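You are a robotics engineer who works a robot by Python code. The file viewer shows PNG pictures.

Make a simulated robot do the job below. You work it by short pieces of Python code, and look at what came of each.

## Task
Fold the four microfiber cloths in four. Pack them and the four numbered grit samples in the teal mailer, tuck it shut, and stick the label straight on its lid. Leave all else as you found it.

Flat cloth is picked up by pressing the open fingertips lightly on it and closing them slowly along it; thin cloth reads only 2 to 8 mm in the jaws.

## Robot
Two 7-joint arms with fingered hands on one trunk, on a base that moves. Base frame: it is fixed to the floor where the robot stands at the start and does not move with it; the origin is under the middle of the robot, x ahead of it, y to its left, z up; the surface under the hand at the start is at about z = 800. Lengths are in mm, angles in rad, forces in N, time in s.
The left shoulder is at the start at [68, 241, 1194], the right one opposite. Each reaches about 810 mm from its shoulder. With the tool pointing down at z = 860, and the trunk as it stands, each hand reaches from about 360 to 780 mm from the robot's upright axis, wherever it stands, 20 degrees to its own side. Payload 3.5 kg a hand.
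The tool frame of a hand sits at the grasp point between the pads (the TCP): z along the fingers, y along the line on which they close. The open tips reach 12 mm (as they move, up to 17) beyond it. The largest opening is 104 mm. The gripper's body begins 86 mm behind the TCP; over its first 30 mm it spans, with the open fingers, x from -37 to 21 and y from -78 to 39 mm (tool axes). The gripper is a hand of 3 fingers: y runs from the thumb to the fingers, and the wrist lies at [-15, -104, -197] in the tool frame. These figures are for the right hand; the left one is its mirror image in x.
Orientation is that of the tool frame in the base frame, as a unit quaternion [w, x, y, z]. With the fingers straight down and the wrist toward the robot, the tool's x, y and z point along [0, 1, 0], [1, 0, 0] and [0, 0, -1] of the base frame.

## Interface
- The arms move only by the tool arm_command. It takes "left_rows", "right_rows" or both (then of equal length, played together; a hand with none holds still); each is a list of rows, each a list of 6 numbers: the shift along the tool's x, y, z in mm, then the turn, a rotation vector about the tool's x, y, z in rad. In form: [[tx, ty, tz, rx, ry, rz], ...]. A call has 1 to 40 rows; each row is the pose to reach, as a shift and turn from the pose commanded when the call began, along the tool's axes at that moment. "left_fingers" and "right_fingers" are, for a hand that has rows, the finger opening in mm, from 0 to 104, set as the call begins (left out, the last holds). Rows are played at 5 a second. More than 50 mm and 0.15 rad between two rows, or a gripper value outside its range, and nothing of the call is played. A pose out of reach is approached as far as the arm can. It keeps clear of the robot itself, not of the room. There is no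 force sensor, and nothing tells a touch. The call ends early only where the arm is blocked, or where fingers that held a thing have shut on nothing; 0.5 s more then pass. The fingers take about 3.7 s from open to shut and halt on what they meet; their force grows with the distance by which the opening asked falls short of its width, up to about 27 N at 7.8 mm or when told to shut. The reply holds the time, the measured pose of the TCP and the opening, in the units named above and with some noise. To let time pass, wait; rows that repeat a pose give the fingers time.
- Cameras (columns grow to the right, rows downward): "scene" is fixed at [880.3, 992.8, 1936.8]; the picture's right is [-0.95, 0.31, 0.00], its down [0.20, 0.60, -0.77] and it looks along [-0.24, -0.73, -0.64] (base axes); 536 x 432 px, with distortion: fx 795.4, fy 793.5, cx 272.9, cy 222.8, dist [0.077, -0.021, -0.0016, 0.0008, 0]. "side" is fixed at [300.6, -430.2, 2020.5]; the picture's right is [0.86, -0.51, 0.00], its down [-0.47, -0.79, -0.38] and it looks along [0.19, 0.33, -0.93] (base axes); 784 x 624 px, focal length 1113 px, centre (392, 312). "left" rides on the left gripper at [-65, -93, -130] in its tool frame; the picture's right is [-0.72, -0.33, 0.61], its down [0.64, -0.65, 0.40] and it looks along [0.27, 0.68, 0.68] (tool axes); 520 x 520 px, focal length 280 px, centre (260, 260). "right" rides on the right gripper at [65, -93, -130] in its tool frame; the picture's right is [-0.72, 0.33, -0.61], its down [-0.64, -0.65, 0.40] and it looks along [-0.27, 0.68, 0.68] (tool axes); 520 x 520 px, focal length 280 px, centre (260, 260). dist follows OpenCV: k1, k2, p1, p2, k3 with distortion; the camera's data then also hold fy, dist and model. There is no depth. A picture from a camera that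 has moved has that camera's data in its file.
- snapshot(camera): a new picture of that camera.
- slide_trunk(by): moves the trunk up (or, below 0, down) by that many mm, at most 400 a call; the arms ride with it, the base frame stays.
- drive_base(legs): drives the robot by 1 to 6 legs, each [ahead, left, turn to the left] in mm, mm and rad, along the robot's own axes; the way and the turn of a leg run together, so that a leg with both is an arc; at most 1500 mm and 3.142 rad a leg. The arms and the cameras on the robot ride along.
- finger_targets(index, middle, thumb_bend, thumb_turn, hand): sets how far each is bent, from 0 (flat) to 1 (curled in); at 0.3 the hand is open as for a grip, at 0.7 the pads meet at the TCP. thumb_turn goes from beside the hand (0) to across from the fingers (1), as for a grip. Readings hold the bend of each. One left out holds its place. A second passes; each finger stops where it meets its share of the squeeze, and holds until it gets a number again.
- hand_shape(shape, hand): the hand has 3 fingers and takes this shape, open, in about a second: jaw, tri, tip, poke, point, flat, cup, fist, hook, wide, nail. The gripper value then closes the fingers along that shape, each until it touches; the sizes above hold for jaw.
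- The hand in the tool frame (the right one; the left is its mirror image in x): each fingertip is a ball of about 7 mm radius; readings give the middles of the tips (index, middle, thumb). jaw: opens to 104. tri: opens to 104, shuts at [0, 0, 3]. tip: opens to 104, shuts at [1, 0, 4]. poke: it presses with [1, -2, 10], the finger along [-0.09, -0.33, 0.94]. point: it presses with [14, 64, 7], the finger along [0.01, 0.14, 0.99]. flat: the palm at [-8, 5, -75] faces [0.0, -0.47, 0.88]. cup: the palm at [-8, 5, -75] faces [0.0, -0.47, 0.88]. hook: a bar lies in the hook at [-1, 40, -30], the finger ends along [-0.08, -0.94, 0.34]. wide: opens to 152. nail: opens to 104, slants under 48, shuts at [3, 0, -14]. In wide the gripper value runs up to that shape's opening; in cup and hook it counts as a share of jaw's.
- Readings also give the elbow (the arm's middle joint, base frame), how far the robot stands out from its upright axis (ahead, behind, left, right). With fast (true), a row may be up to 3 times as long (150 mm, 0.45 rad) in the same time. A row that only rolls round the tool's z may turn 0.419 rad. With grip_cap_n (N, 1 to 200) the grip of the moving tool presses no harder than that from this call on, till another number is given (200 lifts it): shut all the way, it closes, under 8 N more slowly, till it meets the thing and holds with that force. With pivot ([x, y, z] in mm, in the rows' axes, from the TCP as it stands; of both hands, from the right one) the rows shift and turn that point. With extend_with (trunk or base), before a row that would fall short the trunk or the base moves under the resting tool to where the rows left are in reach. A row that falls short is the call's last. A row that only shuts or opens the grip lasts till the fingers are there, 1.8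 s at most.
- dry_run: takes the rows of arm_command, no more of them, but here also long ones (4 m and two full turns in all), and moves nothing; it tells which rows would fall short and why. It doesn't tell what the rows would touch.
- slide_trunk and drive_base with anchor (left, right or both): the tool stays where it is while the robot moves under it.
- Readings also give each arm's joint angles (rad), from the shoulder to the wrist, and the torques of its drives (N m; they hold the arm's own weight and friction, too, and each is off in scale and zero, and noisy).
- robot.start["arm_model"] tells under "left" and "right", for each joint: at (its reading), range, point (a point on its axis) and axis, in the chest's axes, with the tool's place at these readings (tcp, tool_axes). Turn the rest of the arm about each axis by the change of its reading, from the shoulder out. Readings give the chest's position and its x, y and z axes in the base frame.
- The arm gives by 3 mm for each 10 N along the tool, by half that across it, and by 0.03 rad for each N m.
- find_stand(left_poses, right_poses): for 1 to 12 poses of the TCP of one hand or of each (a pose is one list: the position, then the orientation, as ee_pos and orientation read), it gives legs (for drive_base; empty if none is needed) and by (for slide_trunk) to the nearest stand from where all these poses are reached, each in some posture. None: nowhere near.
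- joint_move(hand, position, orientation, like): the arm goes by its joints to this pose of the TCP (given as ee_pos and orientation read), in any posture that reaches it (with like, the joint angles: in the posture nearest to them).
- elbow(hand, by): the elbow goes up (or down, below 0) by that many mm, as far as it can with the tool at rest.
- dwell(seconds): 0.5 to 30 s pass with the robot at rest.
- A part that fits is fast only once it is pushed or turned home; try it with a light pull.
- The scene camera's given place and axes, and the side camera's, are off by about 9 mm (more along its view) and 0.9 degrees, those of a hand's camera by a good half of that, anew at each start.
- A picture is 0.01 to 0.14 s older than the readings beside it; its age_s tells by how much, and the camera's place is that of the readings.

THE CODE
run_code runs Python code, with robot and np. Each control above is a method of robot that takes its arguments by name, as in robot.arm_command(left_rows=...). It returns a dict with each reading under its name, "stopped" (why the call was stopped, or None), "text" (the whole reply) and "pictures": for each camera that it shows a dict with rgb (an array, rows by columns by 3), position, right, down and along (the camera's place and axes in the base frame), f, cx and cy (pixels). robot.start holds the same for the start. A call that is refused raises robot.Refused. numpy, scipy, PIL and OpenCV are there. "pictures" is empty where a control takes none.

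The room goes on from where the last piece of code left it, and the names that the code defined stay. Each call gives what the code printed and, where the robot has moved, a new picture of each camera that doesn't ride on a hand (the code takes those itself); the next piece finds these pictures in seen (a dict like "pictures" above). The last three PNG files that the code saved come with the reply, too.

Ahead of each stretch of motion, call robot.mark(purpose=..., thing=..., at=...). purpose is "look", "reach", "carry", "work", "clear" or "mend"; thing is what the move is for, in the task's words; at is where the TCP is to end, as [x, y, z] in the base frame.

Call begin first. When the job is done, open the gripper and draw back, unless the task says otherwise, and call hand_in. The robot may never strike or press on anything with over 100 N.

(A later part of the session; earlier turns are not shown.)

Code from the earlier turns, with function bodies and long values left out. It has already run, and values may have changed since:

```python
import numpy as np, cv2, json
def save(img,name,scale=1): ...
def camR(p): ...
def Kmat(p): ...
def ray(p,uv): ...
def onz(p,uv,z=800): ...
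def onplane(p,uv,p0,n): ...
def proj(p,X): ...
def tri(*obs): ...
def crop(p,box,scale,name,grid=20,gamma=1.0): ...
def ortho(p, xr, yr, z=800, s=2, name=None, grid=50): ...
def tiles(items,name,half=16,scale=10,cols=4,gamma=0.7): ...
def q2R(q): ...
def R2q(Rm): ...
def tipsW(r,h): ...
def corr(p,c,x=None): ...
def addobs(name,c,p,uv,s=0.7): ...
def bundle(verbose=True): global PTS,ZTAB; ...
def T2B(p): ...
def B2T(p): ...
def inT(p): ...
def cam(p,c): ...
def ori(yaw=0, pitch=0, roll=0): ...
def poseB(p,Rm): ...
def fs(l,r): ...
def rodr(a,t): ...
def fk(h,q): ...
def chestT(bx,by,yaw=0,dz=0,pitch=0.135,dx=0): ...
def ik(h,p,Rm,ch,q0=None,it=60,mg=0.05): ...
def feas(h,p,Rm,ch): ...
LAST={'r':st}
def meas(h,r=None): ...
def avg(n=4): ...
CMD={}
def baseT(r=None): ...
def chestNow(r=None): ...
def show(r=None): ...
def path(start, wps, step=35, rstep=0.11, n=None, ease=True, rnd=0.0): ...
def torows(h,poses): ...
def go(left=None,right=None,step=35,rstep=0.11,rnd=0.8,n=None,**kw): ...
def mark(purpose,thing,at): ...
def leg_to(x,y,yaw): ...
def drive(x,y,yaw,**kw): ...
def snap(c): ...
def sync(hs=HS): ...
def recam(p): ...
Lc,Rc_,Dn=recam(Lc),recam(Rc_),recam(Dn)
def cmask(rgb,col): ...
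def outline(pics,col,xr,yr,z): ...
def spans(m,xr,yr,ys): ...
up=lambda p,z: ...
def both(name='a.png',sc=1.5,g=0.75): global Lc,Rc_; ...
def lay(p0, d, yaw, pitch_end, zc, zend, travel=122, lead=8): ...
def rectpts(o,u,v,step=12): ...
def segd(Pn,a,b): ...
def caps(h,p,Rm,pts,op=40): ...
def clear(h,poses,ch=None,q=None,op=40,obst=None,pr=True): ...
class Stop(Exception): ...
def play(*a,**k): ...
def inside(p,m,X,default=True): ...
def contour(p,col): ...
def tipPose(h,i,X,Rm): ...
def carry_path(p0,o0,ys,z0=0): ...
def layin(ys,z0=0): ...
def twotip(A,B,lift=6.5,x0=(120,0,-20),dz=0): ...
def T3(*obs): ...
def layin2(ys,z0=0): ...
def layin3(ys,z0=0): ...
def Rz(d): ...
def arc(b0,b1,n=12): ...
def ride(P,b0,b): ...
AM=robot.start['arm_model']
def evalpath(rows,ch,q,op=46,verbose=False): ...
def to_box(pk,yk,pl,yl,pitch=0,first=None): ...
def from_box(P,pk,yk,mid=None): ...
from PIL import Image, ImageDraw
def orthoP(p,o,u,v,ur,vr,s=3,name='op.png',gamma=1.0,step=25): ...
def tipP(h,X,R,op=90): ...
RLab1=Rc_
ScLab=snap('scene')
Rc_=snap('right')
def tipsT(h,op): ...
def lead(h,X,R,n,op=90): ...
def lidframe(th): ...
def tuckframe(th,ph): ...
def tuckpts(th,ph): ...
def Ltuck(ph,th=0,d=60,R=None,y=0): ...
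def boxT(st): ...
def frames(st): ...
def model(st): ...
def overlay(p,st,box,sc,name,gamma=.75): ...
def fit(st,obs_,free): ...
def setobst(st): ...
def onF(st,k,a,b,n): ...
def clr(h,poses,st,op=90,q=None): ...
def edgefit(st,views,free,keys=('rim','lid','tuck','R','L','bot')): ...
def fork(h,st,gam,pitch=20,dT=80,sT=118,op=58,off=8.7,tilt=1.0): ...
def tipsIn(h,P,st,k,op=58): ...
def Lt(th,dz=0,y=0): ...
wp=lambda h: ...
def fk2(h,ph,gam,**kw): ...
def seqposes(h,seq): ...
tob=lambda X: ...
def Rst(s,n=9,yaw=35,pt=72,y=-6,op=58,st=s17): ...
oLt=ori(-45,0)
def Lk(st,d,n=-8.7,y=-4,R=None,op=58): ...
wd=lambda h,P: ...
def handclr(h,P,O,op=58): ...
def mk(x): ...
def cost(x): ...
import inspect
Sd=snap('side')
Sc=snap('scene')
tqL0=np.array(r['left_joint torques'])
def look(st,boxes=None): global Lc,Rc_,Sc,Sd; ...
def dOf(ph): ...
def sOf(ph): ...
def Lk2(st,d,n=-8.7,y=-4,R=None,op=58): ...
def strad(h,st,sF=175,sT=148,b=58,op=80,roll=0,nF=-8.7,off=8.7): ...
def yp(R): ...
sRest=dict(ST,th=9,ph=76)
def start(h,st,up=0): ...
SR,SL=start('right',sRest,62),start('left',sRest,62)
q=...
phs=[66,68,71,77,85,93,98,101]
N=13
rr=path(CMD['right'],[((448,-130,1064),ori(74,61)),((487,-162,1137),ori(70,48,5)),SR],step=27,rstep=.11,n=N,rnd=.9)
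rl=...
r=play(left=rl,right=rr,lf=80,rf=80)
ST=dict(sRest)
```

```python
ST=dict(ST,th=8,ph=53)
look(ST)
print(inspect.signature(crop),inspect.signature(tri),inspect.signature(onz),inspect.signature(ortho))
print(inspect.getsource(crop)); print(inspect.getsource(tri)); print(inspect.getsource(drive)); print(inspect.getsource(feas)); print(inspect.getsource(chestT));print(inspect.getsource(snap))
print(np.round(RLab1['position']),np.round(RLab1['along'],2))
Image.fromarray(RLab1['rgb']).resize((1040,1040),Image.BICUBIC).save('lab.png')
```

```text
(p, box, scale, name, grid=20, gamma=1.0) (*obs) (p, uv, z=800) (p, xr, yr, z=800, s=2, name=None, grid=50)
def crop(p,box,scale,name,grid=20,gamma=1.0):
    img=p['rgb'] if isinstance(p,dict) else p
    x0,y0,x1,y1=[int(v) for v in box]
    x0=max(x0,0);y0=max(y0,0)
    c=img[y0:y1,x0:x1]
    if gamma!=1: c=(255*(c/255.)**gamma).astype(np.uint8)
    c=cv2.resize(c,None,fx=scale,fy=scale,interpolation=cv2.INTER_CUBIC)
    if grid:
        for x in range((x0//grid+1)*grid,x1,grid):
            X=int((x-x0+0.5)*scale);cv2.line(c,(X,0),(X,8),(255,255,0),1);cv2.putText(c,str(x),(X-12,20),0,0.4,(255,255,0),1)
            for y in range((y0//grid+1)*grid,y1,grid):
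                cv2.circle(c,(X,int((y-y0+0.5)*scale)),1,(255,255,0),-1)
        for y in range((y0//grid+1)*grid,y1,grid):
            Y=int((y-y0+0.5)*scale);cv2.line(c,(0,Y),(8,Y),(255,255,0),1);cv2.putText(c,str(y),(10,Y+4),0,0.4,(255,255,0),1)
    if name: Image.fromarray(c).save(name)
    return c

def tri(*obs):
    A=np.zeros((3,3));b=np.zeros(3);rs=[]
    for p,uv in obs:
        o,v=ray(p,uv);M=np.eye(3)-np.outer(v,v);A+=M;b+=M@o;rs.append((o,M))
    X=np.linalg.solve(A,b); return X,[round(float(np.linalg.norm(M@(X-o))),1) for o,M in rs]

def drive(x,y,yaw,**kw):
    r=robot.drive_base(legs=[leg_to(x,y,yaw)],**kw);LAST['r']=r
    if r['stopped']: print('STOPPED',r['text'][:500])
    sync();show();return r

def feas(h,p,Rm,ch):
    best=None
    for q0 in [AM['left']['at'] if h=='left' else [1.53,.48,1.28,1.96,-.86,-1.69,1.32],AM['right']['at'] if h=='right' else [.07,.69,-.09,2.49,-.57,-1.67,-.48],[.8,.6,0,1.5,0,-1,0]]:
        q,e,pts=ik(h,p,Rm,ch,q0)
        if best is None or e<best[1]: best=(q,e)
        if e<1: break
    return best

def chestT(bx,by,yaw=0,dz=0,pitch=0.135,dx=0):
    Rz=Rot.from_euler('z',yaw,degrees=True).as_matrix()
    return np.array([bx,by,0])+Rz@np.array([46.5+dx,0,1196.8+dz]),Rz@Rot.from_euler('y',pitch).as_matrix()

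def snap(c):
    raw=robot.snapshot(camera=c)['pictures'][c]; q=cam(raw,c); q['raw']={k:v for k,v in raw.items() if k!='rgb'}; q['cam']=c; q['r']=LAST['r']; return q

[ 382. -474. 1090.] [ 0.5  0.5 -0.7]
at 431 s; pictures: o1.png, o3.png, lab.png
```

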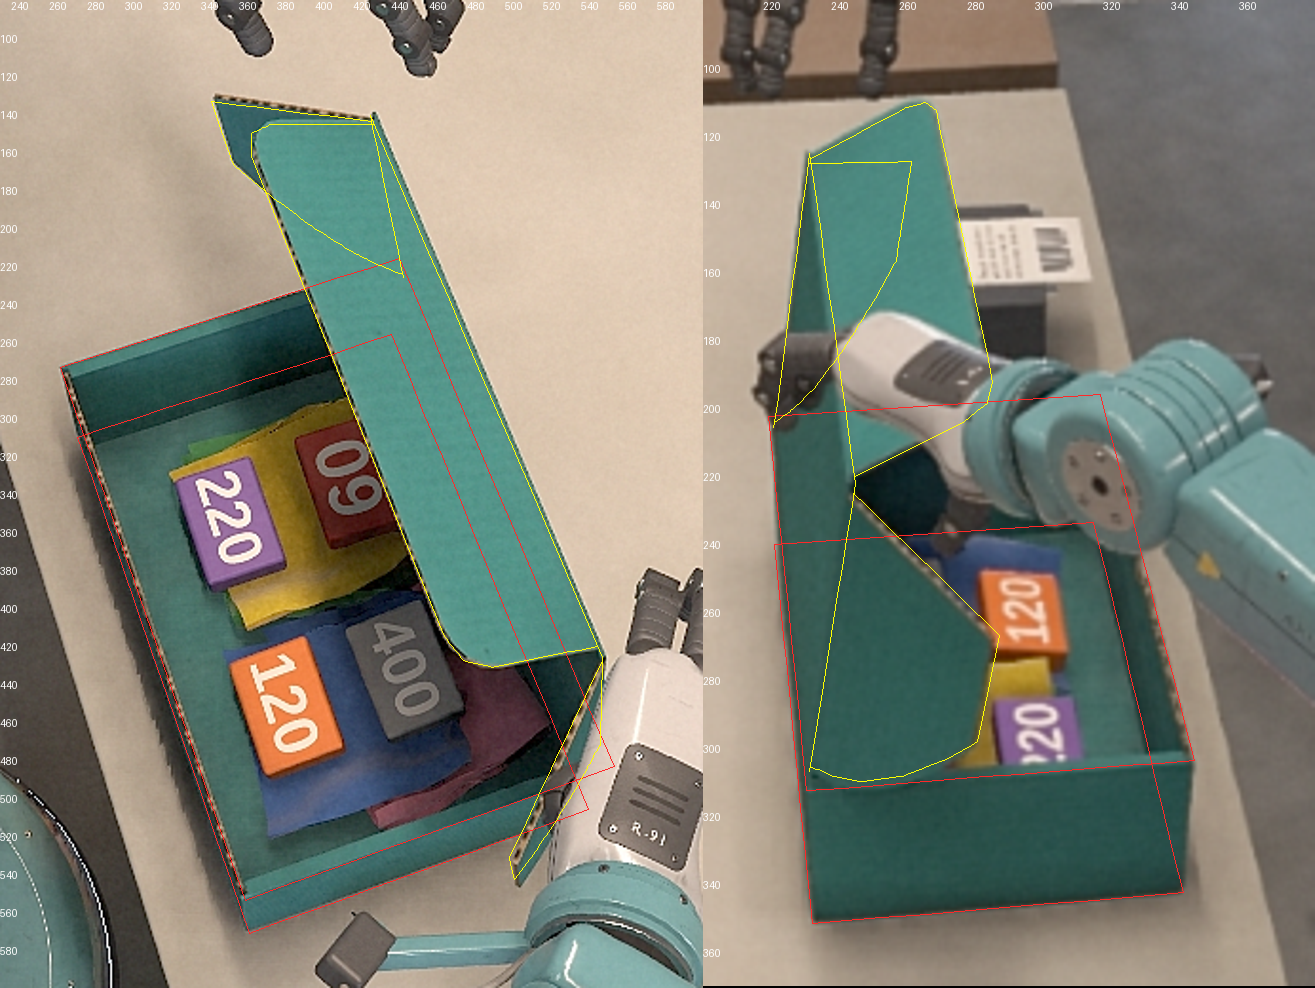

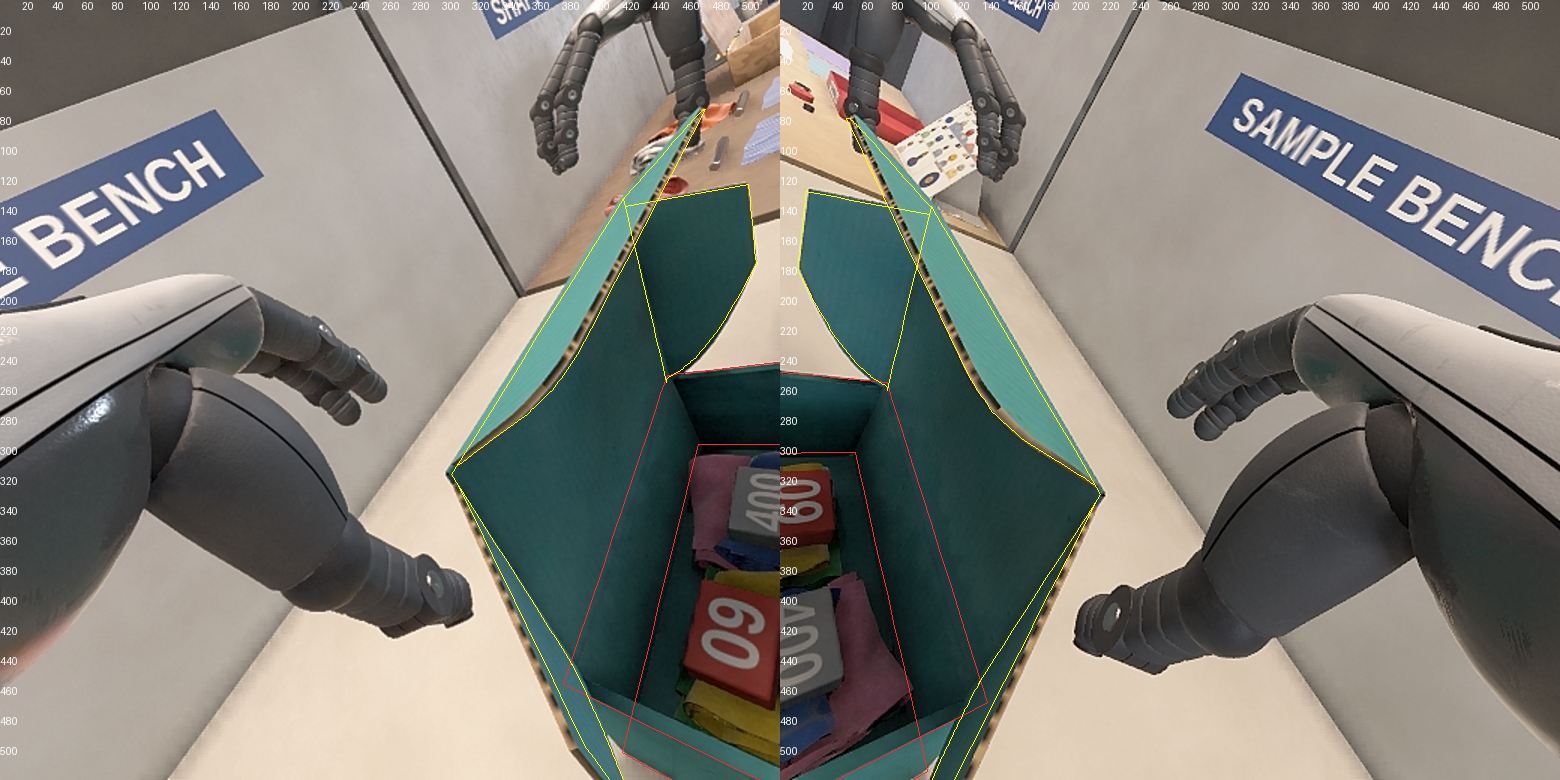

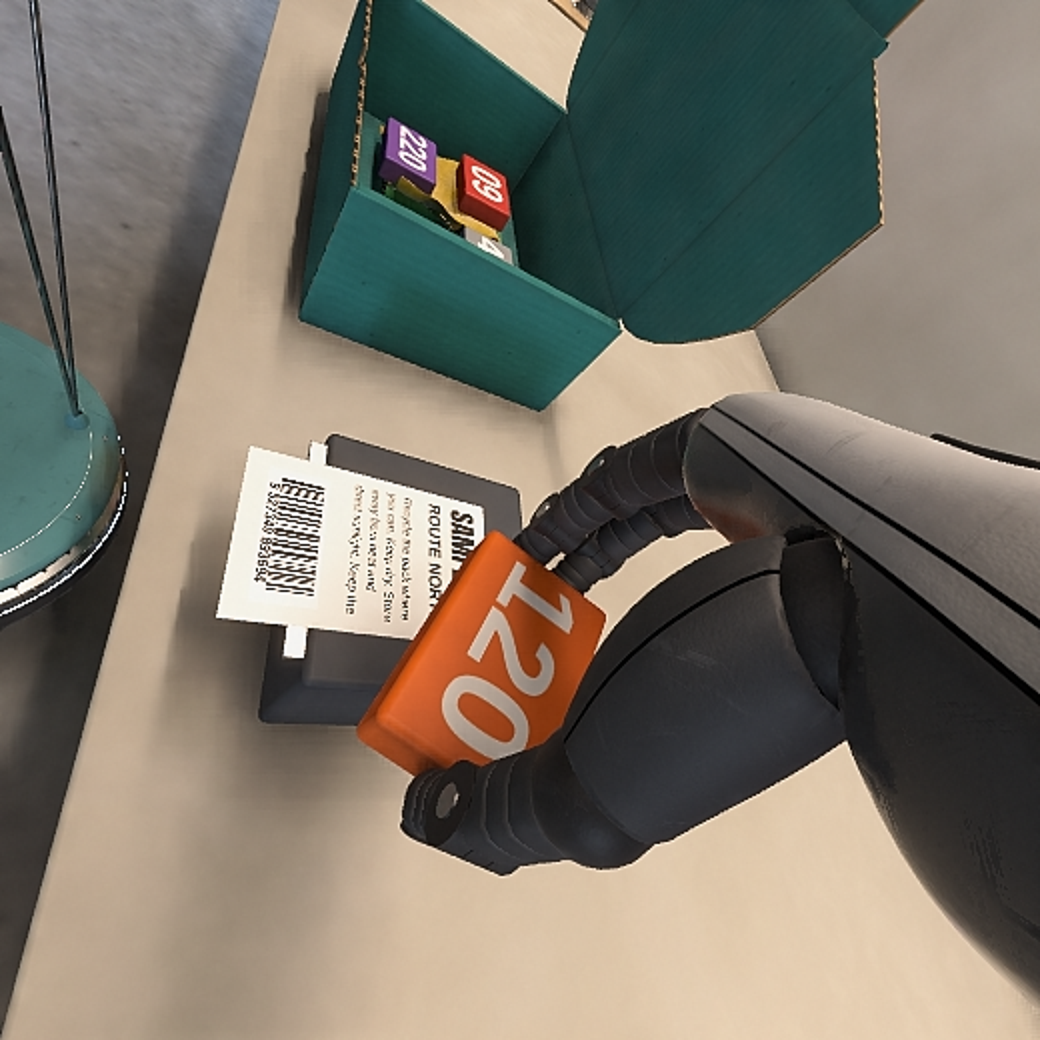

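```python
crop(ScLab,(245,130,325,200),10,'lab2.png',grid=10)
for a,b in (((123.5,222.5),(313.3,162.1)),((108,308),(309.8,143.6))):
    print(tri((RLab1,a),(Sc,b)))
print(AM['right']['range'] if 'range' in AM['right'] else AM['right'])
print(LAST['r']['trunk travel left (down, up)'],LAST['r']['stands out'])
```

```text
(array([ 407.1, -321.1,  875.8]), [1.5, 1.5])
(array([ 406.2, -396.8,  875.7]), [0.7, 0.7])
[[-1.15192, 2.96706], [-0.40143, 2.56563], [-2.56563, 2.56563], [0.03491, 2.51327], [-2.86234, 2.86234], [-2.00713, 2.00713], [-3.00197, 3.00197]]
[-292.0, 462.0] [550.0, 240.0, 580.0, 580.0]
at 431 s; pictures: lab2.png
```

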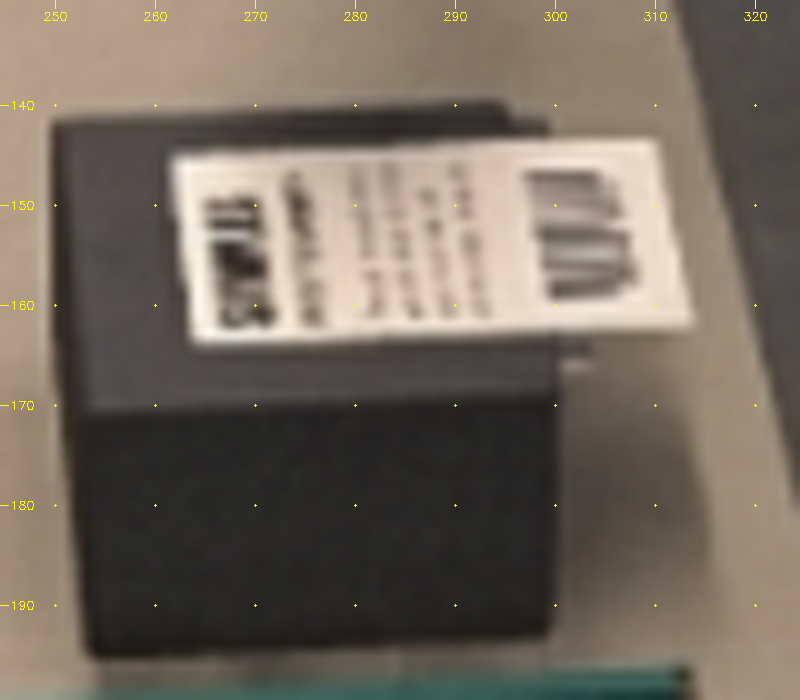

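```python
print(tri((RLab1,(241.5,253.5)),(ScLab,(263.8,164.2))))
tests={'labPinch':('right',(420,-359,876),ori(0,90)),'labPinch15':('right',(420,-359,876),ori(15,90)),'labPre':('right',(365,-359,876),ori(0,90)),
 'labPlace':('right',(465,0,938),ori(0,73)),'labPlace15':('right',(465,0,938),ori(15,73)),
 'ins0':('right',(440,0,985),ori(0,25)),'ins20':('right',(440,0,985),ori(20,25)),'insEnd':('right',(425,0,915),ori(0,25)),
 'block':('left',(590,30,915),ori(-20,-15)),'block2':('left',(665,0,880),ori(0,0)),
 'str8':('right',)+start('right',ST),'str60':('right',)+strad('right',dict(ST,th=58,R=96),160,150,b=52,roll=10)}
for bx,by,dz in ((92,-3,0),(0,-3,0),(-40,-3,0),(0,-3,-80),(-40,-3,-80)):
    ch=chestT(bx,by,0,dz); print('--- base',bx,by,dz)
    for k,(h,p,R) in tests.items():
        q,e=feas(h,np.array(p,float),R,ch); _,_,pts=ik(h,np.array(p,float),R,ch,q)
        print(k,round(e,1),np.round(q,2),'elbow',np.round(pts[3]),'wrist',np.round(pts[5]))
```

```text
(array([ 522. , -322.1,  876.1]), [0.5, 0.5])
--- base 92 -3 0
labPinch 0.0 [-0.5  0.3  0.1  1.6  0.3  1.2  0.1] elbow [   9. -344.  950.] wrist [ 223. -374.  772.]
labPinch15 0.0 [ 0.3 -0.3  1.5  1.5  2.  -1.9 -1.8] elbow [ 203. -179.  902.] wrist [ 233. -425.  772.]
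labPre 0.0 [-0.7  0.4  0.1  1.6  0.4  1.4  0. ] elbow [ -22. -353.  976.] wrist [ 168. -374.  772.]
labPlace 0.1 [-0.5 -0.2 -0.6  1.9 -2.8 -0.7  2.2] elbow [  11. -160.  943.] wrist [246. -15. 896.]
labPlace15 0.0 [-0.6 -0.3 -0.4  2.  -0.7  0.5  0.1] elbow [  -7. -135.  964.] wrist [257. -71. 896.]
ins0 0.2 [ 0.4 -0.1 -1.2  2.4 -0.9 -1.9  0.7] elbow [ 244. -197.  907.] wrist [ 262.  -15. 1120.]
ins20 24.1 [ 0.3 -0.  -1.1  2.5 -0.6 -1.7  0.5] elbow [ 225. -209.  901.] wrist [ 286.  -45. 1119.]
insEnd 0.0 [ 0.3  0.1 -1.3  2.3 -0.9 -1.8  0.9] elbow [ 223. -249.  898.] wrist [ 247.  -15. 1050.]
block 0.0 [ 1.4  0.4 -1.4  1.7  1.  -1.4  0.9] elbow [ 439.  318. 1114.] wrist [ 548.   61. 1133.]
block2 0.0 [ 1.4  0.2 -1.5  1.4  0.6 -1.4  1.3] elbow [ 442.  268. 1091.] wrist [ 561.   15. 1077.]
str8 0.1 [ 0.8  0.6 -0.1  2.   1.2 -1.4 -0.1] elbow [ 333. -400. 1002.] wrist [ 511. -322. 1204.]
str60 0.0 [ 0.3  0.6 -0.1  2.1  1.7 -1.2 -0.8] elbow [ 223. -409.  949.] wrist [ 466. -322. 1057.]
--- base 0 -3 0
labPinch 0.0 [-0.2  0.3  0.1  1.5  0.2  1.1  0.1] elbow [ -14. -329.  915.] wrist [ 223. -374.  772.]
labPinch15 0.0 [ 0.6 -0.3  1.7  1.4  1.7 -1.9 -1.9] elbow [ 190. -193.  922.] wrist [ 233. -425.  772.]
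labPre 0.0 [-0.4  0.3  0.1  1.6  0.3  1.2  0.1] elbow [ -57. -337.  934.] wrist [ 168. -374.  772.]
labPlace 0.0 [-0.2 -0.3 -0.5  1.8 -2.7 -0.5  2.2] elbow [  -4. -138.  919.] wrist [246. -15. 896.]
labPlace15 0.0 [-0.1 -0.1 -0.5  1.9 -2.6 -0.3  2.4] elbow [  12. -207.  898.] wrist [257. -71. 896.]
ins0 0.0 [ 0.7  0.1 -1.1  2.2 -0.5 -1.9  0.9] elbow [ 240. -234.  946.] wrist [ 262.  -15. 1120.]
ins20 0.0 [ 0.6  0.2 -0.9  2.3 -0.1 -1.6  0.6] elbow [ 219. -277.  935.] wrist [ 278.  -75. 1120.]
insEnd 0.1 [ 0.4  0.1 -1.1  2.2 -0.7 -1.6  0.9] elbow [ 164. -242.  907.] wrist [ 247.  -15. 1050.]
block 0.0 [ 1.5  0.2 -1.4  1.2  1.1 -1.3  0.6] elbow [ 360.  268. 1128.] wrist [ 548.   61. 1133.]
block2 0.1 [ 1.4 -0.  -1.4  0.8  0.7 -1.1  1. ] elbow [ 355.  203. 1110.] wrist [ 560.   15. 1077.]
str8 0.1 [ 1.   0.5 -0.2  1.6  1.2 -1.3 -0.3] elbow [ 292. -368. 1035.] wrist [ 511. -322. 1204.]
str60 0.1 [ 0.6  0.5 -0.2  1.7  1.8 -1.2 -0.9] elbow [ 208. -384.  966.] wrist [ 465. -322. 1057.]
--- base -40 -3 0
labPinch 0.0 [ 0.8 -0.3  1.9  1.4  1.5 -1.9 -2.1] elbow [ 197. -165.  956.] wrist [ 223. -374.  772.]
labPinch15 0.0 [ 0.7 -0.2  1.7  1.2  1.6 -1.9 -2. ] elbow [ 172. -203.  932.] wrist [ 233. -425.  772.]
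labPre 0.0 [-0.3  0.3  0.1  1.5  0.2  1.1  0.1] elbow [ -66. -331.  919.] wrist [ 168. -374.  772.]
labPlace 0.0 [-0.1 -0.3 -0.5  1.7 -2.7 -0.5  2.2] elbow [  -7. -134.  913.] wrist [246. -15. 896.]
labPlace15 0.0 [-0.  -0.1 -0.5  1.8 -2.6 -0.3  2.4] elbow [   9. -200.  895.] wrist [257. -71. 896.]
ins0 0.0 [ 0.7  0.1 -1.   2.1 -0.4 -1.8  0.9] elbow [ 209. -233.  952.] wrist [ 262.  -15. 1120.]
ins20 0.0 [ 0.7  0.2 -0.8  2.2 -0.1 -1.5  0.6] elbow [ 193. -275.  943.] wrist [ 278.  -75. 1120.]
insEnd 0.0 [ 0.5  0.1 -1.   2.1 -0.6 -1.6  0.9] elbow [ 144. -238.  915.] wrist [ 247.  -15. 1050.]
block 0.1 [ 1.5  0.1 -1.3  0.8  1.1 -1.2  0.4] elbow [ 324.  228. 1137.] wrist [ 548.   61. 1133.]
block2 9.7 [ 1.5 -0.3 -1.5  0.1  1.  -0.8  0.6] elbow [ 308.  144. 1133.] wrist [ 551.   20. 1074.]
str8 0.0 [ 1.1  0.4 -0.3  1.3  1.2 -1.3 -0.4] elbow [ 274. -352. 1057.] wrist [ 511. -322. 1204.]
str60 0.0 [ 0.7  0.5 -0.3  1.5  1.8 -1.3 -1. ] elbow [ 200. -368.  979.] wrist [ 466. -322. 1057.]
--- base 0 -3 -80
labPinch 0.2 [-0.1 -0.2  0.7  1.8 -0.7  1.   0.9] elbow [  16. -191.  820.] wrist [ 223. -374.  772.]
labPinch15 0.0 [-0.3  0.8 -0.1  1.7  0.6  1.1  0.1] elbow [ -11. -449.  905.] wrist [ 233. -425.  772.]
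labPre 0.1 [-0.4  0.   0.5  1.9 -0.2  0.9  0.5] elbow [ -75. -258.  847.] wrist [ 168. -374.  772.]
labPlace 0.0 [-0.2 -0.3 -0.6  2.  -2.3 -0.3  1.7] elbow [  -7. -125.  845.] wrist [246. -15. 896.]
labPlace15 0.1 [-0.2 -0.3 -0.4  2.1 -1.3  0.1  0.8] elbow [  -9. -137.  841.] wrist [257. -71. 896.]
ins0 0.1 [ 1.8  0.2 -1.6  2.3  0.7 -1.9  1.9] elbow [ 366. -273. 1150.] wrist [ 262.  -15. 1120.]
ins20 0.1 [ 0.9  0.1 -0.9  2.4  0.1 -1.9  0.7] elbow [ 293. -264.  914.] wrist [ 278.  -75. 1120.]
insEnd 0.1 [ 0.7  0.  -1.1  2.3 -0.5 -1.9  0.8] elbow [ 233. -222.  862.] wrist [ 247.  -15. 1050.]
block 0.0 [ 1.6  0.2 -1.3  1.2  1.1 -1.4  0.6] elbow [ 366.  269. 1087.] wrist [ 548.   61. 1133.]
block2 0.0 [ 1.5  0.  -1.4  0.9  0.8 -1.2  1. ] elbow [ 365.  215. 1067.] wrist [ 561.   15. 1077.]
str8 0.0 [ 1.2  0.4 -0.2  1.5  1.2 -1.5 -0.2] elbow [ 322. -361. 1001.] wrist [ 511. -322. 1204.]
str60 0.0 [ 0.7  0.5 -0.2  1.8  1.7 -1.3 -0.7] elbow [ 237. -382.  906.] wrist [ 466. -322. 1057.]
--- base -40 -3 -80
labPinch 0.0 [ 0.1 -0.3  0.8  1.8 -0.8  1.   1. ] elbow [  22. -184.  817.] wrist [ 223. -374.  772.]
labPinch15 0.0 [ 0.8 -0.3  1.8  1.6  1.5 -1.9 -1.7] elbow [ 207. -169.  882.] wrist [ 233. -425.  772.]
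labPre 0.0 [-0.3 -0.1  0.5  1.9 -0.4  0.9  0.7] elbow [ -66. -229.  826.] wrist [ 168. -374.  772.]
labPlace 0.0 [-0.1 -0.3 -0.5  1.9 -2.2 -0.4  1.6] elbow [  -4. -126.  837.] wrist [246. -15. 896.]
labPlace15 0.0 [-0.1 -0.3 -0.4  2.  -2.2 -0.   1.9] elbow [  -2. -152.  827.] wrist [257. -71. 896.]
ins0 0.1 [ 1.6  0.2 -1.4  2.1  0.4 -1.9  1.6] elbow [ 324. -285. 1079.] wrist [ 262.  -15. 1120.]
ins20 0.0 [ 0.9  0.1 -0.8  2.2  0.1 -1.7  0.7] elbow [ 254. -265.  916.] wrist [ 278.  -75. 1120.]
insEnd 0.0 [ 0.8  0.  -1.   2.2 -0.4 -1.9  0.9] elbow [ 214. -232.  876.] wrist [ 247.  -15. 1050.]
block 0.1 [ 1.6  0.1 -1.3  0.9  1.2 -1.4  0.4] elbow [ 329.  231. 1097.] wrist [ 548.   61. 1133.]
block2 0.2 [ 1.6 -0.2 -1.3  0.4  0.9 -1.1  0.7] elbow [ 315.  149. 1086.] wrist [ 560.   15. 1077.]
str8 0.2 [ 1.3  0.4 -0.3  1.3  1.2 -1.4 -0.3] elbow [ 297. -345. 1024.] wrist [ 511. -322. 1204.]
str60 0.0 [ 0.8  0.4 -0.2  1.6  1.7 -1.4 -0.7] elbow [ 225. -367.  922.] wrist [ 466. -322. 1057.]
at 431 s; pictures: none, as the robot has not moved
```

```python
for roll in (10,25,40):
  for dS in (30,):
    for th,sF in ((8,182),(25,175),(40,168),(55,163)):
        s_=dict(ST,th=th,R=97,L=97); h='right'
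        P=strad(h,s_,sF,sF-np.interp(th,[8,55],[dS,12]),b=54,roll=roll)
        print(roll,th,np.round(P[0]),yp(P[1]),round(wd(h,P)),tipsIn(h,P,s_,'lid',op=80)[:2],clr(h,[P],s_,op=80))
```

```text
10 8 [ 583. -116. 1072.] [44. 24.] 328 [[183.1, -85.7, -8.7], [178.7, -97.1, -20.6]] ({'walls': (136, 'thumb'), 'disp': (211, 'thumb2'), 'lid': (0, 'fing'), 'tuck': (3, 'fing'), 'R': (1, 'thumb'), 'L': (223, 'fing')}, 4.6, array([ 329., -466., 1320.]))
10 25 [ 539. -116. 1048.] [52. 32.] 300 [[177.5, -83.4, -8.7], [169.3, -92.9, -20.2]] ({'walls': (107, 'thumb'), 'disp': (182, 'thumb2'), 'lid': (0, 'fing'), 'tuck': (9, 'fing'), 'R': (1, 'thumb'), 'L': (220, 'fing')}, 0.1, array([ 303., -507., 1252.]))
10 40 [ 509. -116. 1018.] [59. 37.] 303 [[171.7, -81.8, -8.7], [160.2, -89.2, -18.8]] ({'walls': (73, 'thumb'), 'disp': (153, 'thumb2'), 'lid': (0, 'fing'), 'tuck': (16, 'fing'), 'R': (1, 'thumb'), 'L': (217, 'fing')}, 0.0, array([ 276., -523., 1167.]))
10 55 [ 486. -115.  981.] [68. 40.] 329 [[167.9, -80.5, -8.7], [153.3, -85.3, -16.1]] ({'walls': (35, 'thumb'), 'disp': (116, 'wrist'), 'lid': (-2, 'fing'), 'tuck': (22, 'fing'), 'R': (1, 'thumb'), 'L': (215, 'fing')}, 0.0, array([ 276., -520., 1144.]))
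25 8 [ 584. -117. 1072.] [44. 24.] 371 [[184.5, -86.4, -8.7], [176.3, -95.6, -20.4]] ({'walls': (136, 'thumb'), 'disp': (206, 'thumb2'), 'lid': (0, 'fing'), 'tuck': (5, 'fing'), 'R': (1, 'thumb'), 'L': (223, 'fing')}, 0.0, array([ 333., -492., 1237.]))
25 25 [ 540. -116. 1048.] [52. 32.] 351 [[178.7, -84.0, -8.7], [167.2, -90.8, -19.1]] ({'walls': (107, 'thumb'), 'disp': (178, 'thumb2'), 'lid': (0, 'fing'), 'tuck': (11, 'fing'), 'R': (1, 'thumb'), 'L': (219, 'fing')}, 0.1, array([ 309., -510., 1194.]))
25 40 [ 509. -116. 1017.] [60. 37.] 357 [[172.8, -82.2, -8.7], [158.5, -86.6, -16.8]] ({'walls': (73, 'thumb'), 'disp': (148, 'wrist'), 'lid': (-1, 'fing'), 'tuck': (18, 'fing'), 'R': (1, 'thumb'), 'L': (216, 'fing')}, 0.0, array([ 303., -511., 1167.]))
25 55 [ 487. -115.  981.] [69. 40.] 382 [[168.6, -80.7, -8.7], [152.3, -82.3, -13.3]] ({'walls': (35, 'thumb'), 'disp': (104, 'wrist'), 'lid': (-4, 'fing'), 'tuck': (23, 'fing'), 'R': (1, 'thumb'), 'L': (213, 'fing')}, 0.0, array([ 314., -502., 1147.]))
40 8 [ 585. -117. 1071.] [45. 24.] 415 [[185.7, -87.1, -8.7], [174.2, -93.4, -19.4]] ({'walls': (136, 'thumb'), 'disp': (200, 'thumb2'), 'lid': (0, 'fing'), 'tuck': (6, 'fing'), 'R': (1, 'thumb'), 'L': (222, 'fing')}, 0.1, array([ 349., -484., 1204.]))
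40 25 [ 540. -116. 1048.] [52. 32.] 402 [[179.8, -84.4, -8.7], [165.5, -88.1, -17.2]] ({'walls': (107, 'thumb'), 'disp': (168, 'wrist'), 'lid': (-1, 'fing'), 'tuck': (13, 'fing'), 'R': (1, 'thumb'), 'L': (218, 'fing')}, 0.0, array([ 334., -494., 1179.]))
40 40 [ 510. -115. 1016.] [61. 36.] 410 [[173.5, -82.4, -8.7], [157.5, -83.5, -14.1]] ({'walls': (73, 'thumb'), 'disp': (127, 'wrist'), 'lid': (-3, 'fing'), 'tuck': (18, 'fing'), 'R': (1, 'thumb'), 'L': (215, 'fing')}, 0.0, array([ 337., -490., 1159.]))
40 55 [ 488. -115.  980.] [70. 39.] 434 [[169.0, -80.8, -8.7], [152.1, -79.2, -10.1]] ({'walls': (35, 'thumb'), 'disp': (83, 'wrist'), 'lid': (-5, 'fing'), 'tuck': (23, 'fing'), 'R': (1, 'thumb'), 'L': (212, 'fing')}, 0.0, array([ 353., -474., 1139.]))
at 431 s; pictures: none, as the robot has not moved
```

```python
def SP(h,th,st=None,fl=97):
    st=dict(ST if st is None else st,th=th,R=fl,L=fl)
    sF=float(np.interp(th,[8,25,40,55],[183,176,169,164])); 
    return strad(h,st,sF,sF-float(np.interp(th,[8,55],[30,12])),b=54,roll=15)
rows={}
for h in ('left','right'):
    sg=1 if h=='right' else -1; F=frames(ST)['lid']; P=SP(h,8)
    S0=(P[0]-sg*50*F[2]-22*F[3]+4*F[1],P[1]); S1=(P[0]-sg*20*F[2]-5*F[3]+2*F[1],P[1])
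    rows[h]=path(CMD[h],[S0,S1,P,SP(h,13),SP(h,19)],step=16,n=13,rnd=.7)
    k='R' if h=='right' else 'L'
    print(h,[ (np.round(tipsIn(h,p,ST,k,op=80)[2]).tolist()) for p in rows[h][:7]])
    print(clr(h,rows[h][:4],ST,op=80))
r=play(**rows,dry=True);assert 'every row' in r['text']
mark('work','mailer side flaps and lid',rows['right'][-1][0])
r=play(**rows)
ST=dict(ST,th=19,R=97,L=97);look(ST)
```

```text
left [[205.0, 63.0, -14.0], [193.0, 62.0, -15.0], [181.0, 61.0, -16.0], [168.0, 60.0, -16.0], [160.0, 58.0, -13.0], [156.0, 56.0, -4.0], [156.0, 54.0, 8.0]]
({'walls': (160, 'thumb'), 'disp': (489, 'fing'), 'lid': (21, 'fing'), 'tuck': (21, 'fing'), 'R': (276, 'fing'), 'L': (8, 'thumb')}, 0.1, array([ 293.,  511., 1174.]))
right [[205.0, 62.0, -16.0], [193.0, 62.0, -16.0], [181.0, 61.0, -17.0], [168.0, 60.0, -17.0], [160.0, 58.0, -14.0], [156.0, 56.0, -5.0], [156.0, 54.0, 7.0]]
({'walls': (160, 'thumb'), 'disp': (200, 'thumb'), 'lid': (21, 'fing'), 'tuck': (21, 'fing'), 'R': (9, 'thumb'), 'L': (276, 'fing')}, 0.2, array([ 305., -503., 1263.]))
dry: every row is in reach
left fingertips at the last pose, as now bent (base frame): [[578.0, -36.0, 1080.0], [593.0, -28.0, 1077.0], [541.0, 38.0, 1033.0]]
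right fingertips at the last pose, as now bent (base frame): [[546.0, -200.0, 1080.0], [557.0, -212.0, 1076.0], [483.0, -255.0, 1033.0]]
t 434.0 stopped None base [92.5 -2.7  0.8] chest [ 144.5   -1.9 1198.5] pitch 0.134
  left [ 548.5  124.9 1059.8] err [-0.3  1.5  0.7] [0.2 0.2 0.2] open 78.0 tips [[-6.1, 47.0, 4.7], [11.2, 47.4, 3.1], [0.0, -46.9, 2.8]] elbow [ 286.3  511.9 1157. ]
  right [ 553.9 -116.2 1059.3] err [0.1 0.2 0.2] [-0.1 -0.3  0.1] open 80.4 tips [[5.5, 47.5, 4.3], [-10.6, 46.9, 4.0], [-1.0, -47.7, 2.5]] elbow [ 309.8 -504.5 1243. ]
at 434 s; pictures: scene, side, o1.png, o3.png
```

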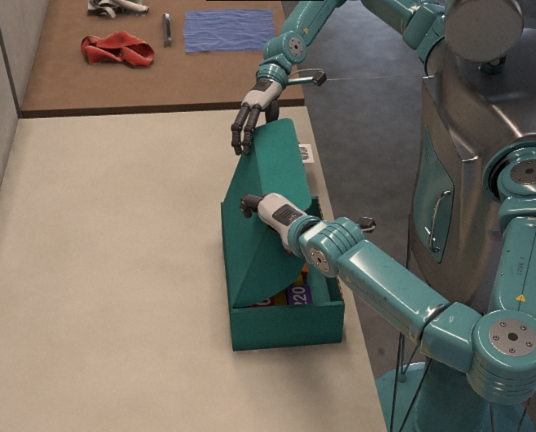

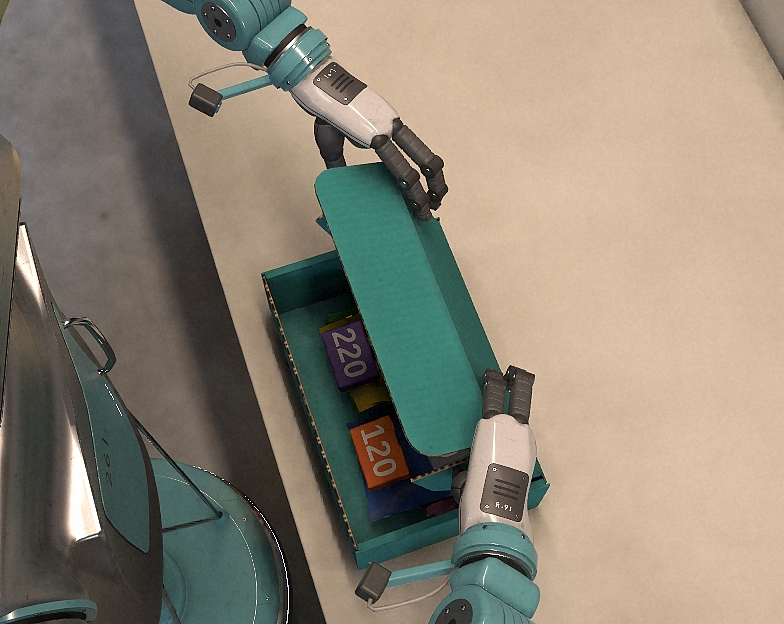

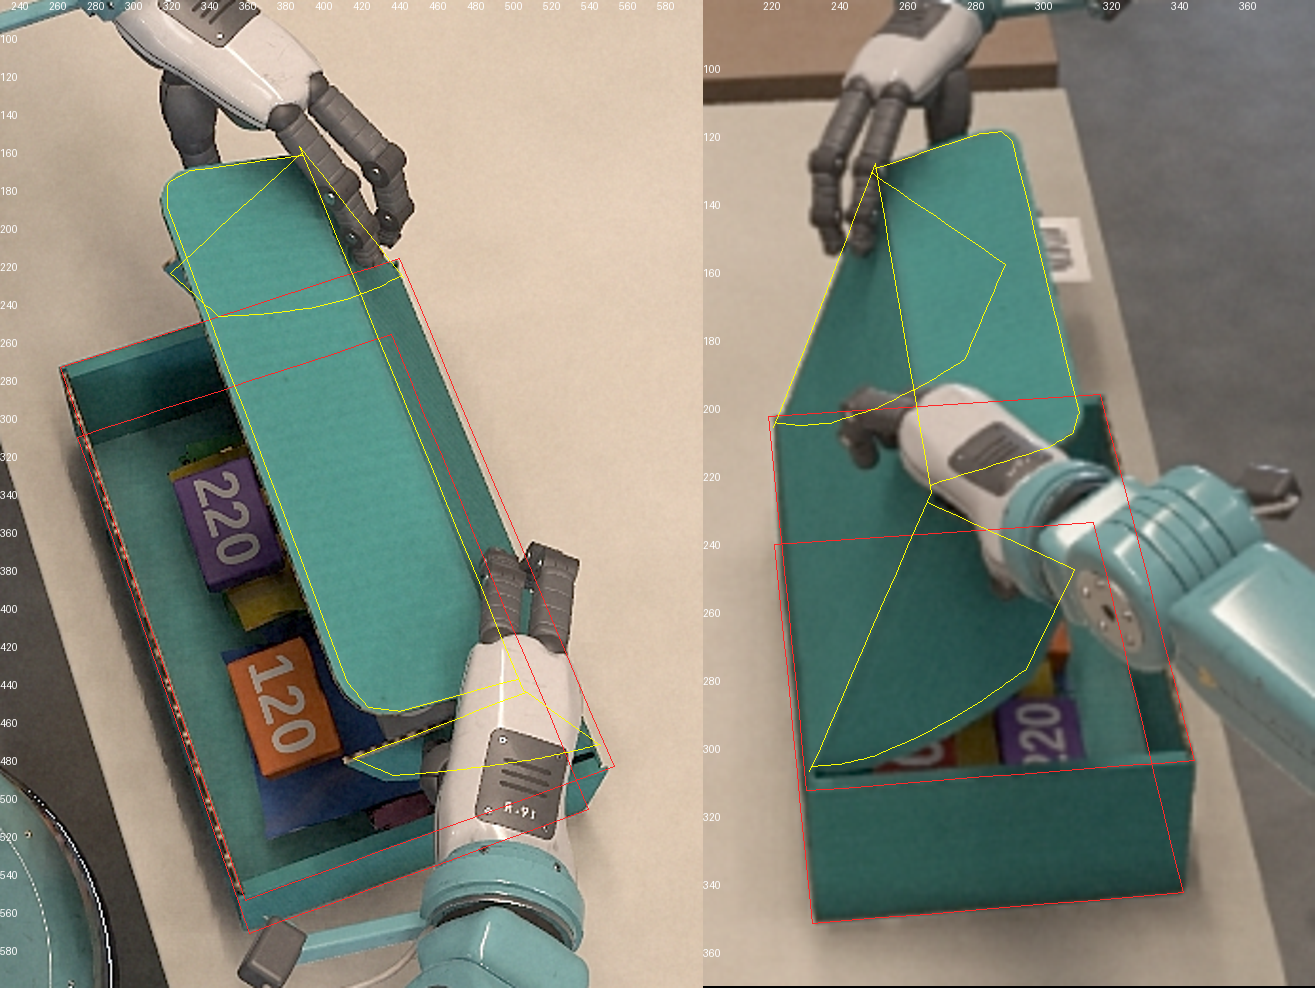

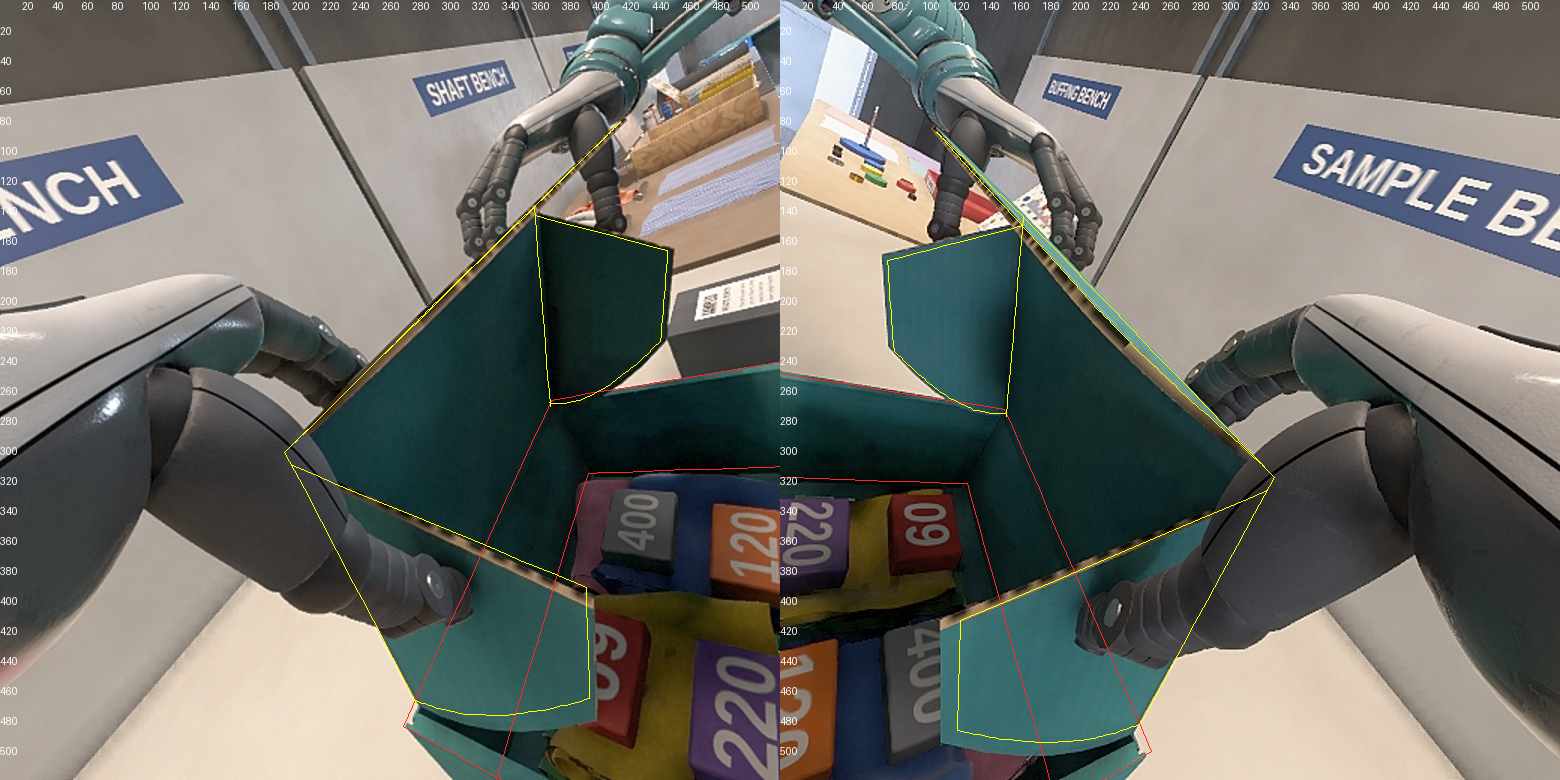

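```python
ths=[21.5,26,31,36,41,46,50.5,54,55.5]
rows={h:[SP(h,t,fl=float(np.interp(t,[20,42,55],[97,97,92]))) for t in ths] for h in ('left','right')}
r=play(**rows,dry=True);assert 'every row' in r['text']
mark('work','mailer lid',rows['right'][-1][0])
r=play(**rows)
ST=dict(ST,th=56.5,R=91,L=91);look(ST)
```

```text
dry: every row is in reach
left fingertips at the last pose, as now bent (base frame): [[496.0, -19.0, 1010.0], [513.0, -18.0, 1007.0], [488.0, 53.0, 948.0]]
right fingertips at the last pose, as now bent (base frame): [[463.0, -185.0, 1009.0], [479.0, -192.0, 1006.0], [429.0, -248.0, 948.0]]
t 436.6 stopped None base [92.5 -2.7  0.8] chest [ 144.4   -1.8 1198.2] pitch 0.134
  left [480.4 125.2 981.4] err [0.1 1.  0.6] [-0.1  0.2  0.1] open 78.0 tips [[-6.0, 48.4, 3.4], [11.2, 47.4, 3.1], [0.1, -47.8, 2.4]] elbow [ 247.5  511.6 1096. ]
  right [ 485.3 -119.5  980.7] err [-0.2  0.4 -0.1] [-0.2 -0.  -0. ] open 79.9 tips [[5.5, 47.5, 4.3], [-10.6, 46.9, 4.0], [0.2, -46.9, 2.4]] elbow [ 280.6 -516.  1133. ]
at 437 s; pictures: scene, side, o1.png, o3.png
```

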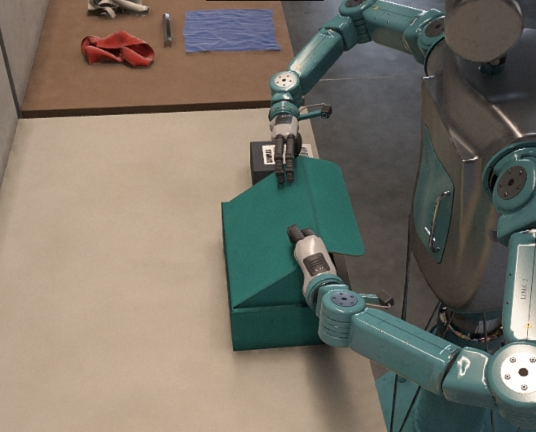

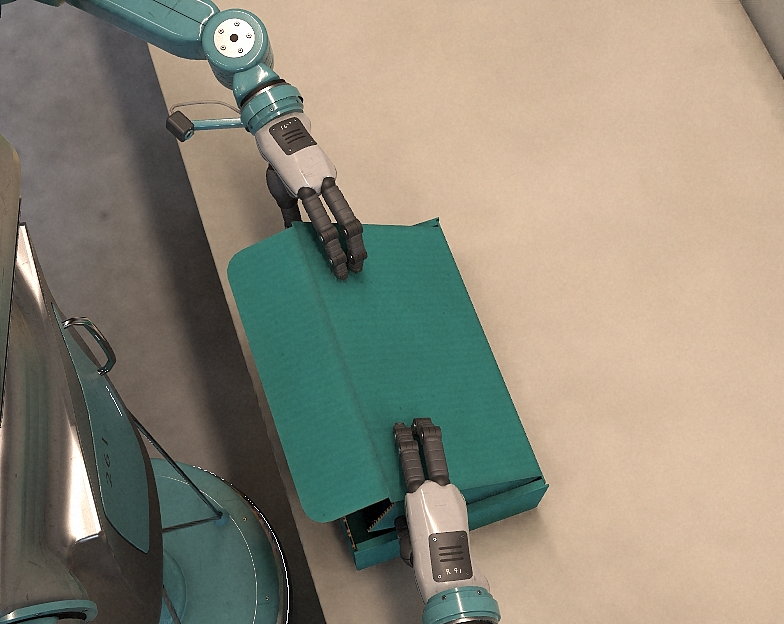

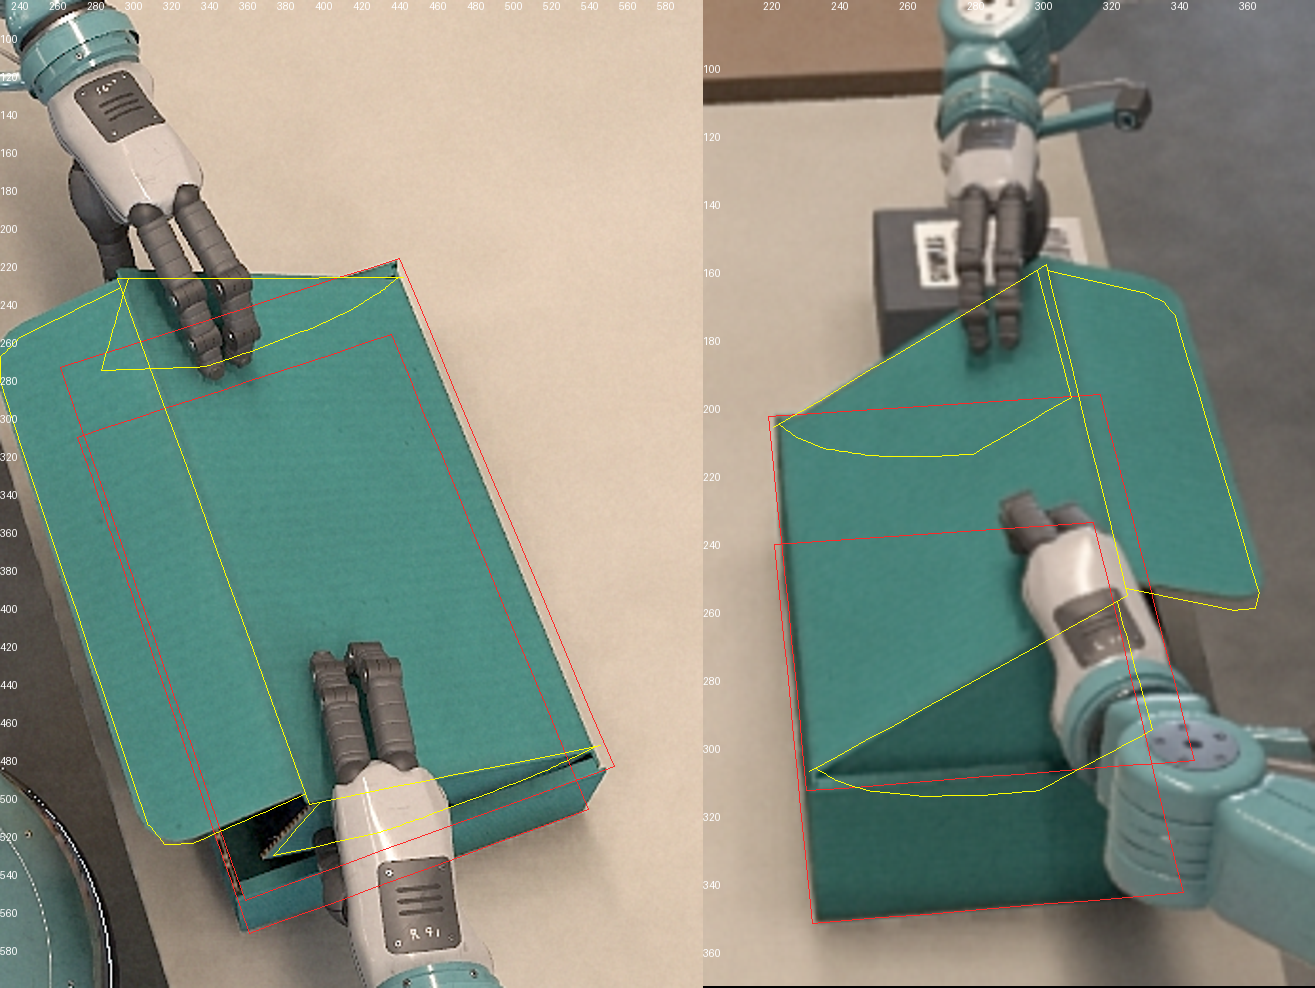

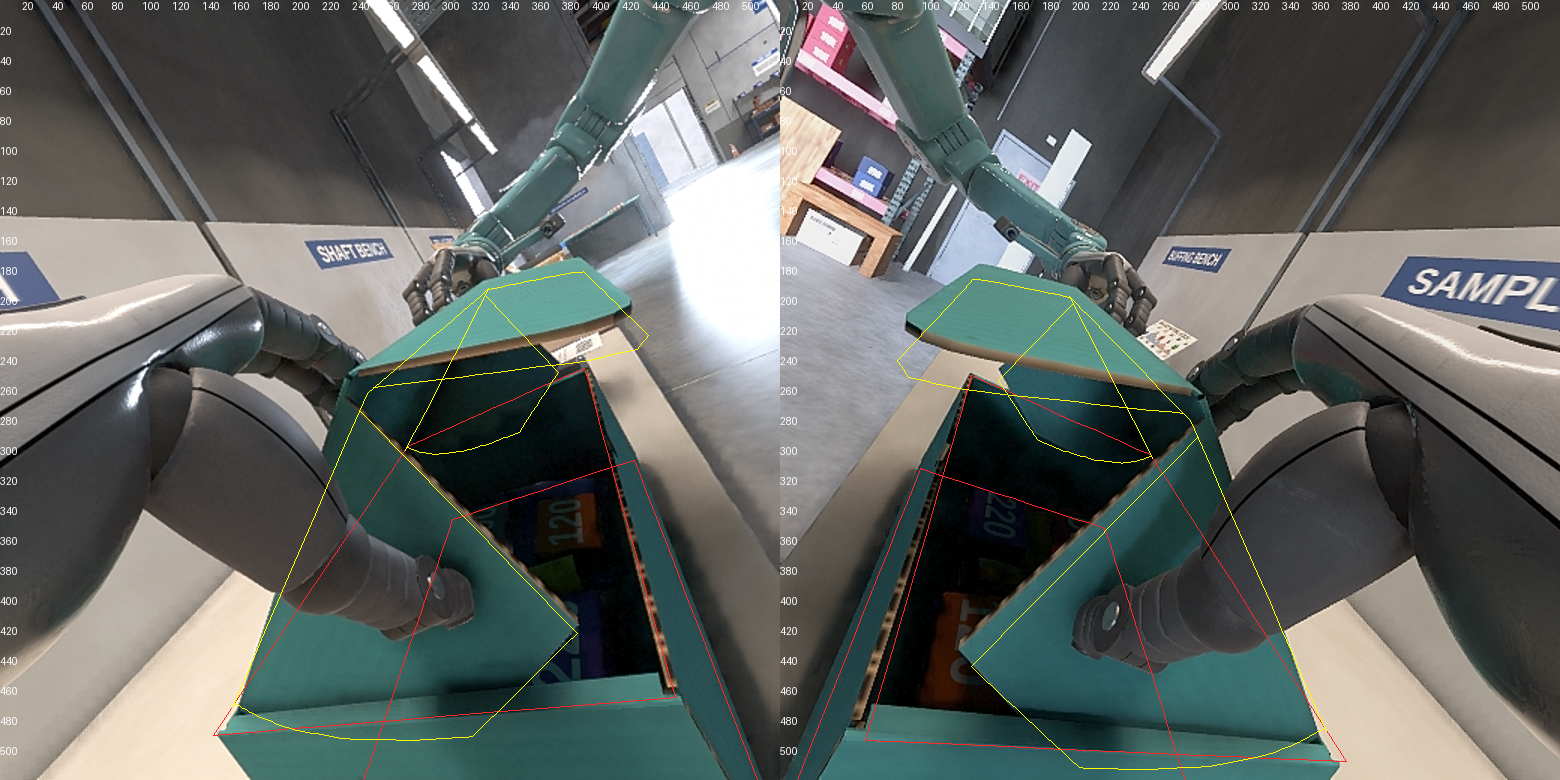

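```python
A=crop(Lc,(130,160,460,510),2.4,None,gamma=.7);B=crop(Rc_,(30,160,390,520),2.4,None,gamma=.7)
I=Image.new('RGB',(A.shape[1]+B.shape[1],max(A.shape[0],B.shape[0])));I.paste(Image.fromarray(A),(0,0));I.paste(Image.fromarray(B),(A.shape[1],0));I.save('a.png')
crop(Sd,(215,200,565,585),3,'b.png',gamma=.7)
crop(Sc,(210,145,375,360),5,'c.png',gamma=.7)
```

```text
at 437 s; pictures: a.png, b.png, c.png
```

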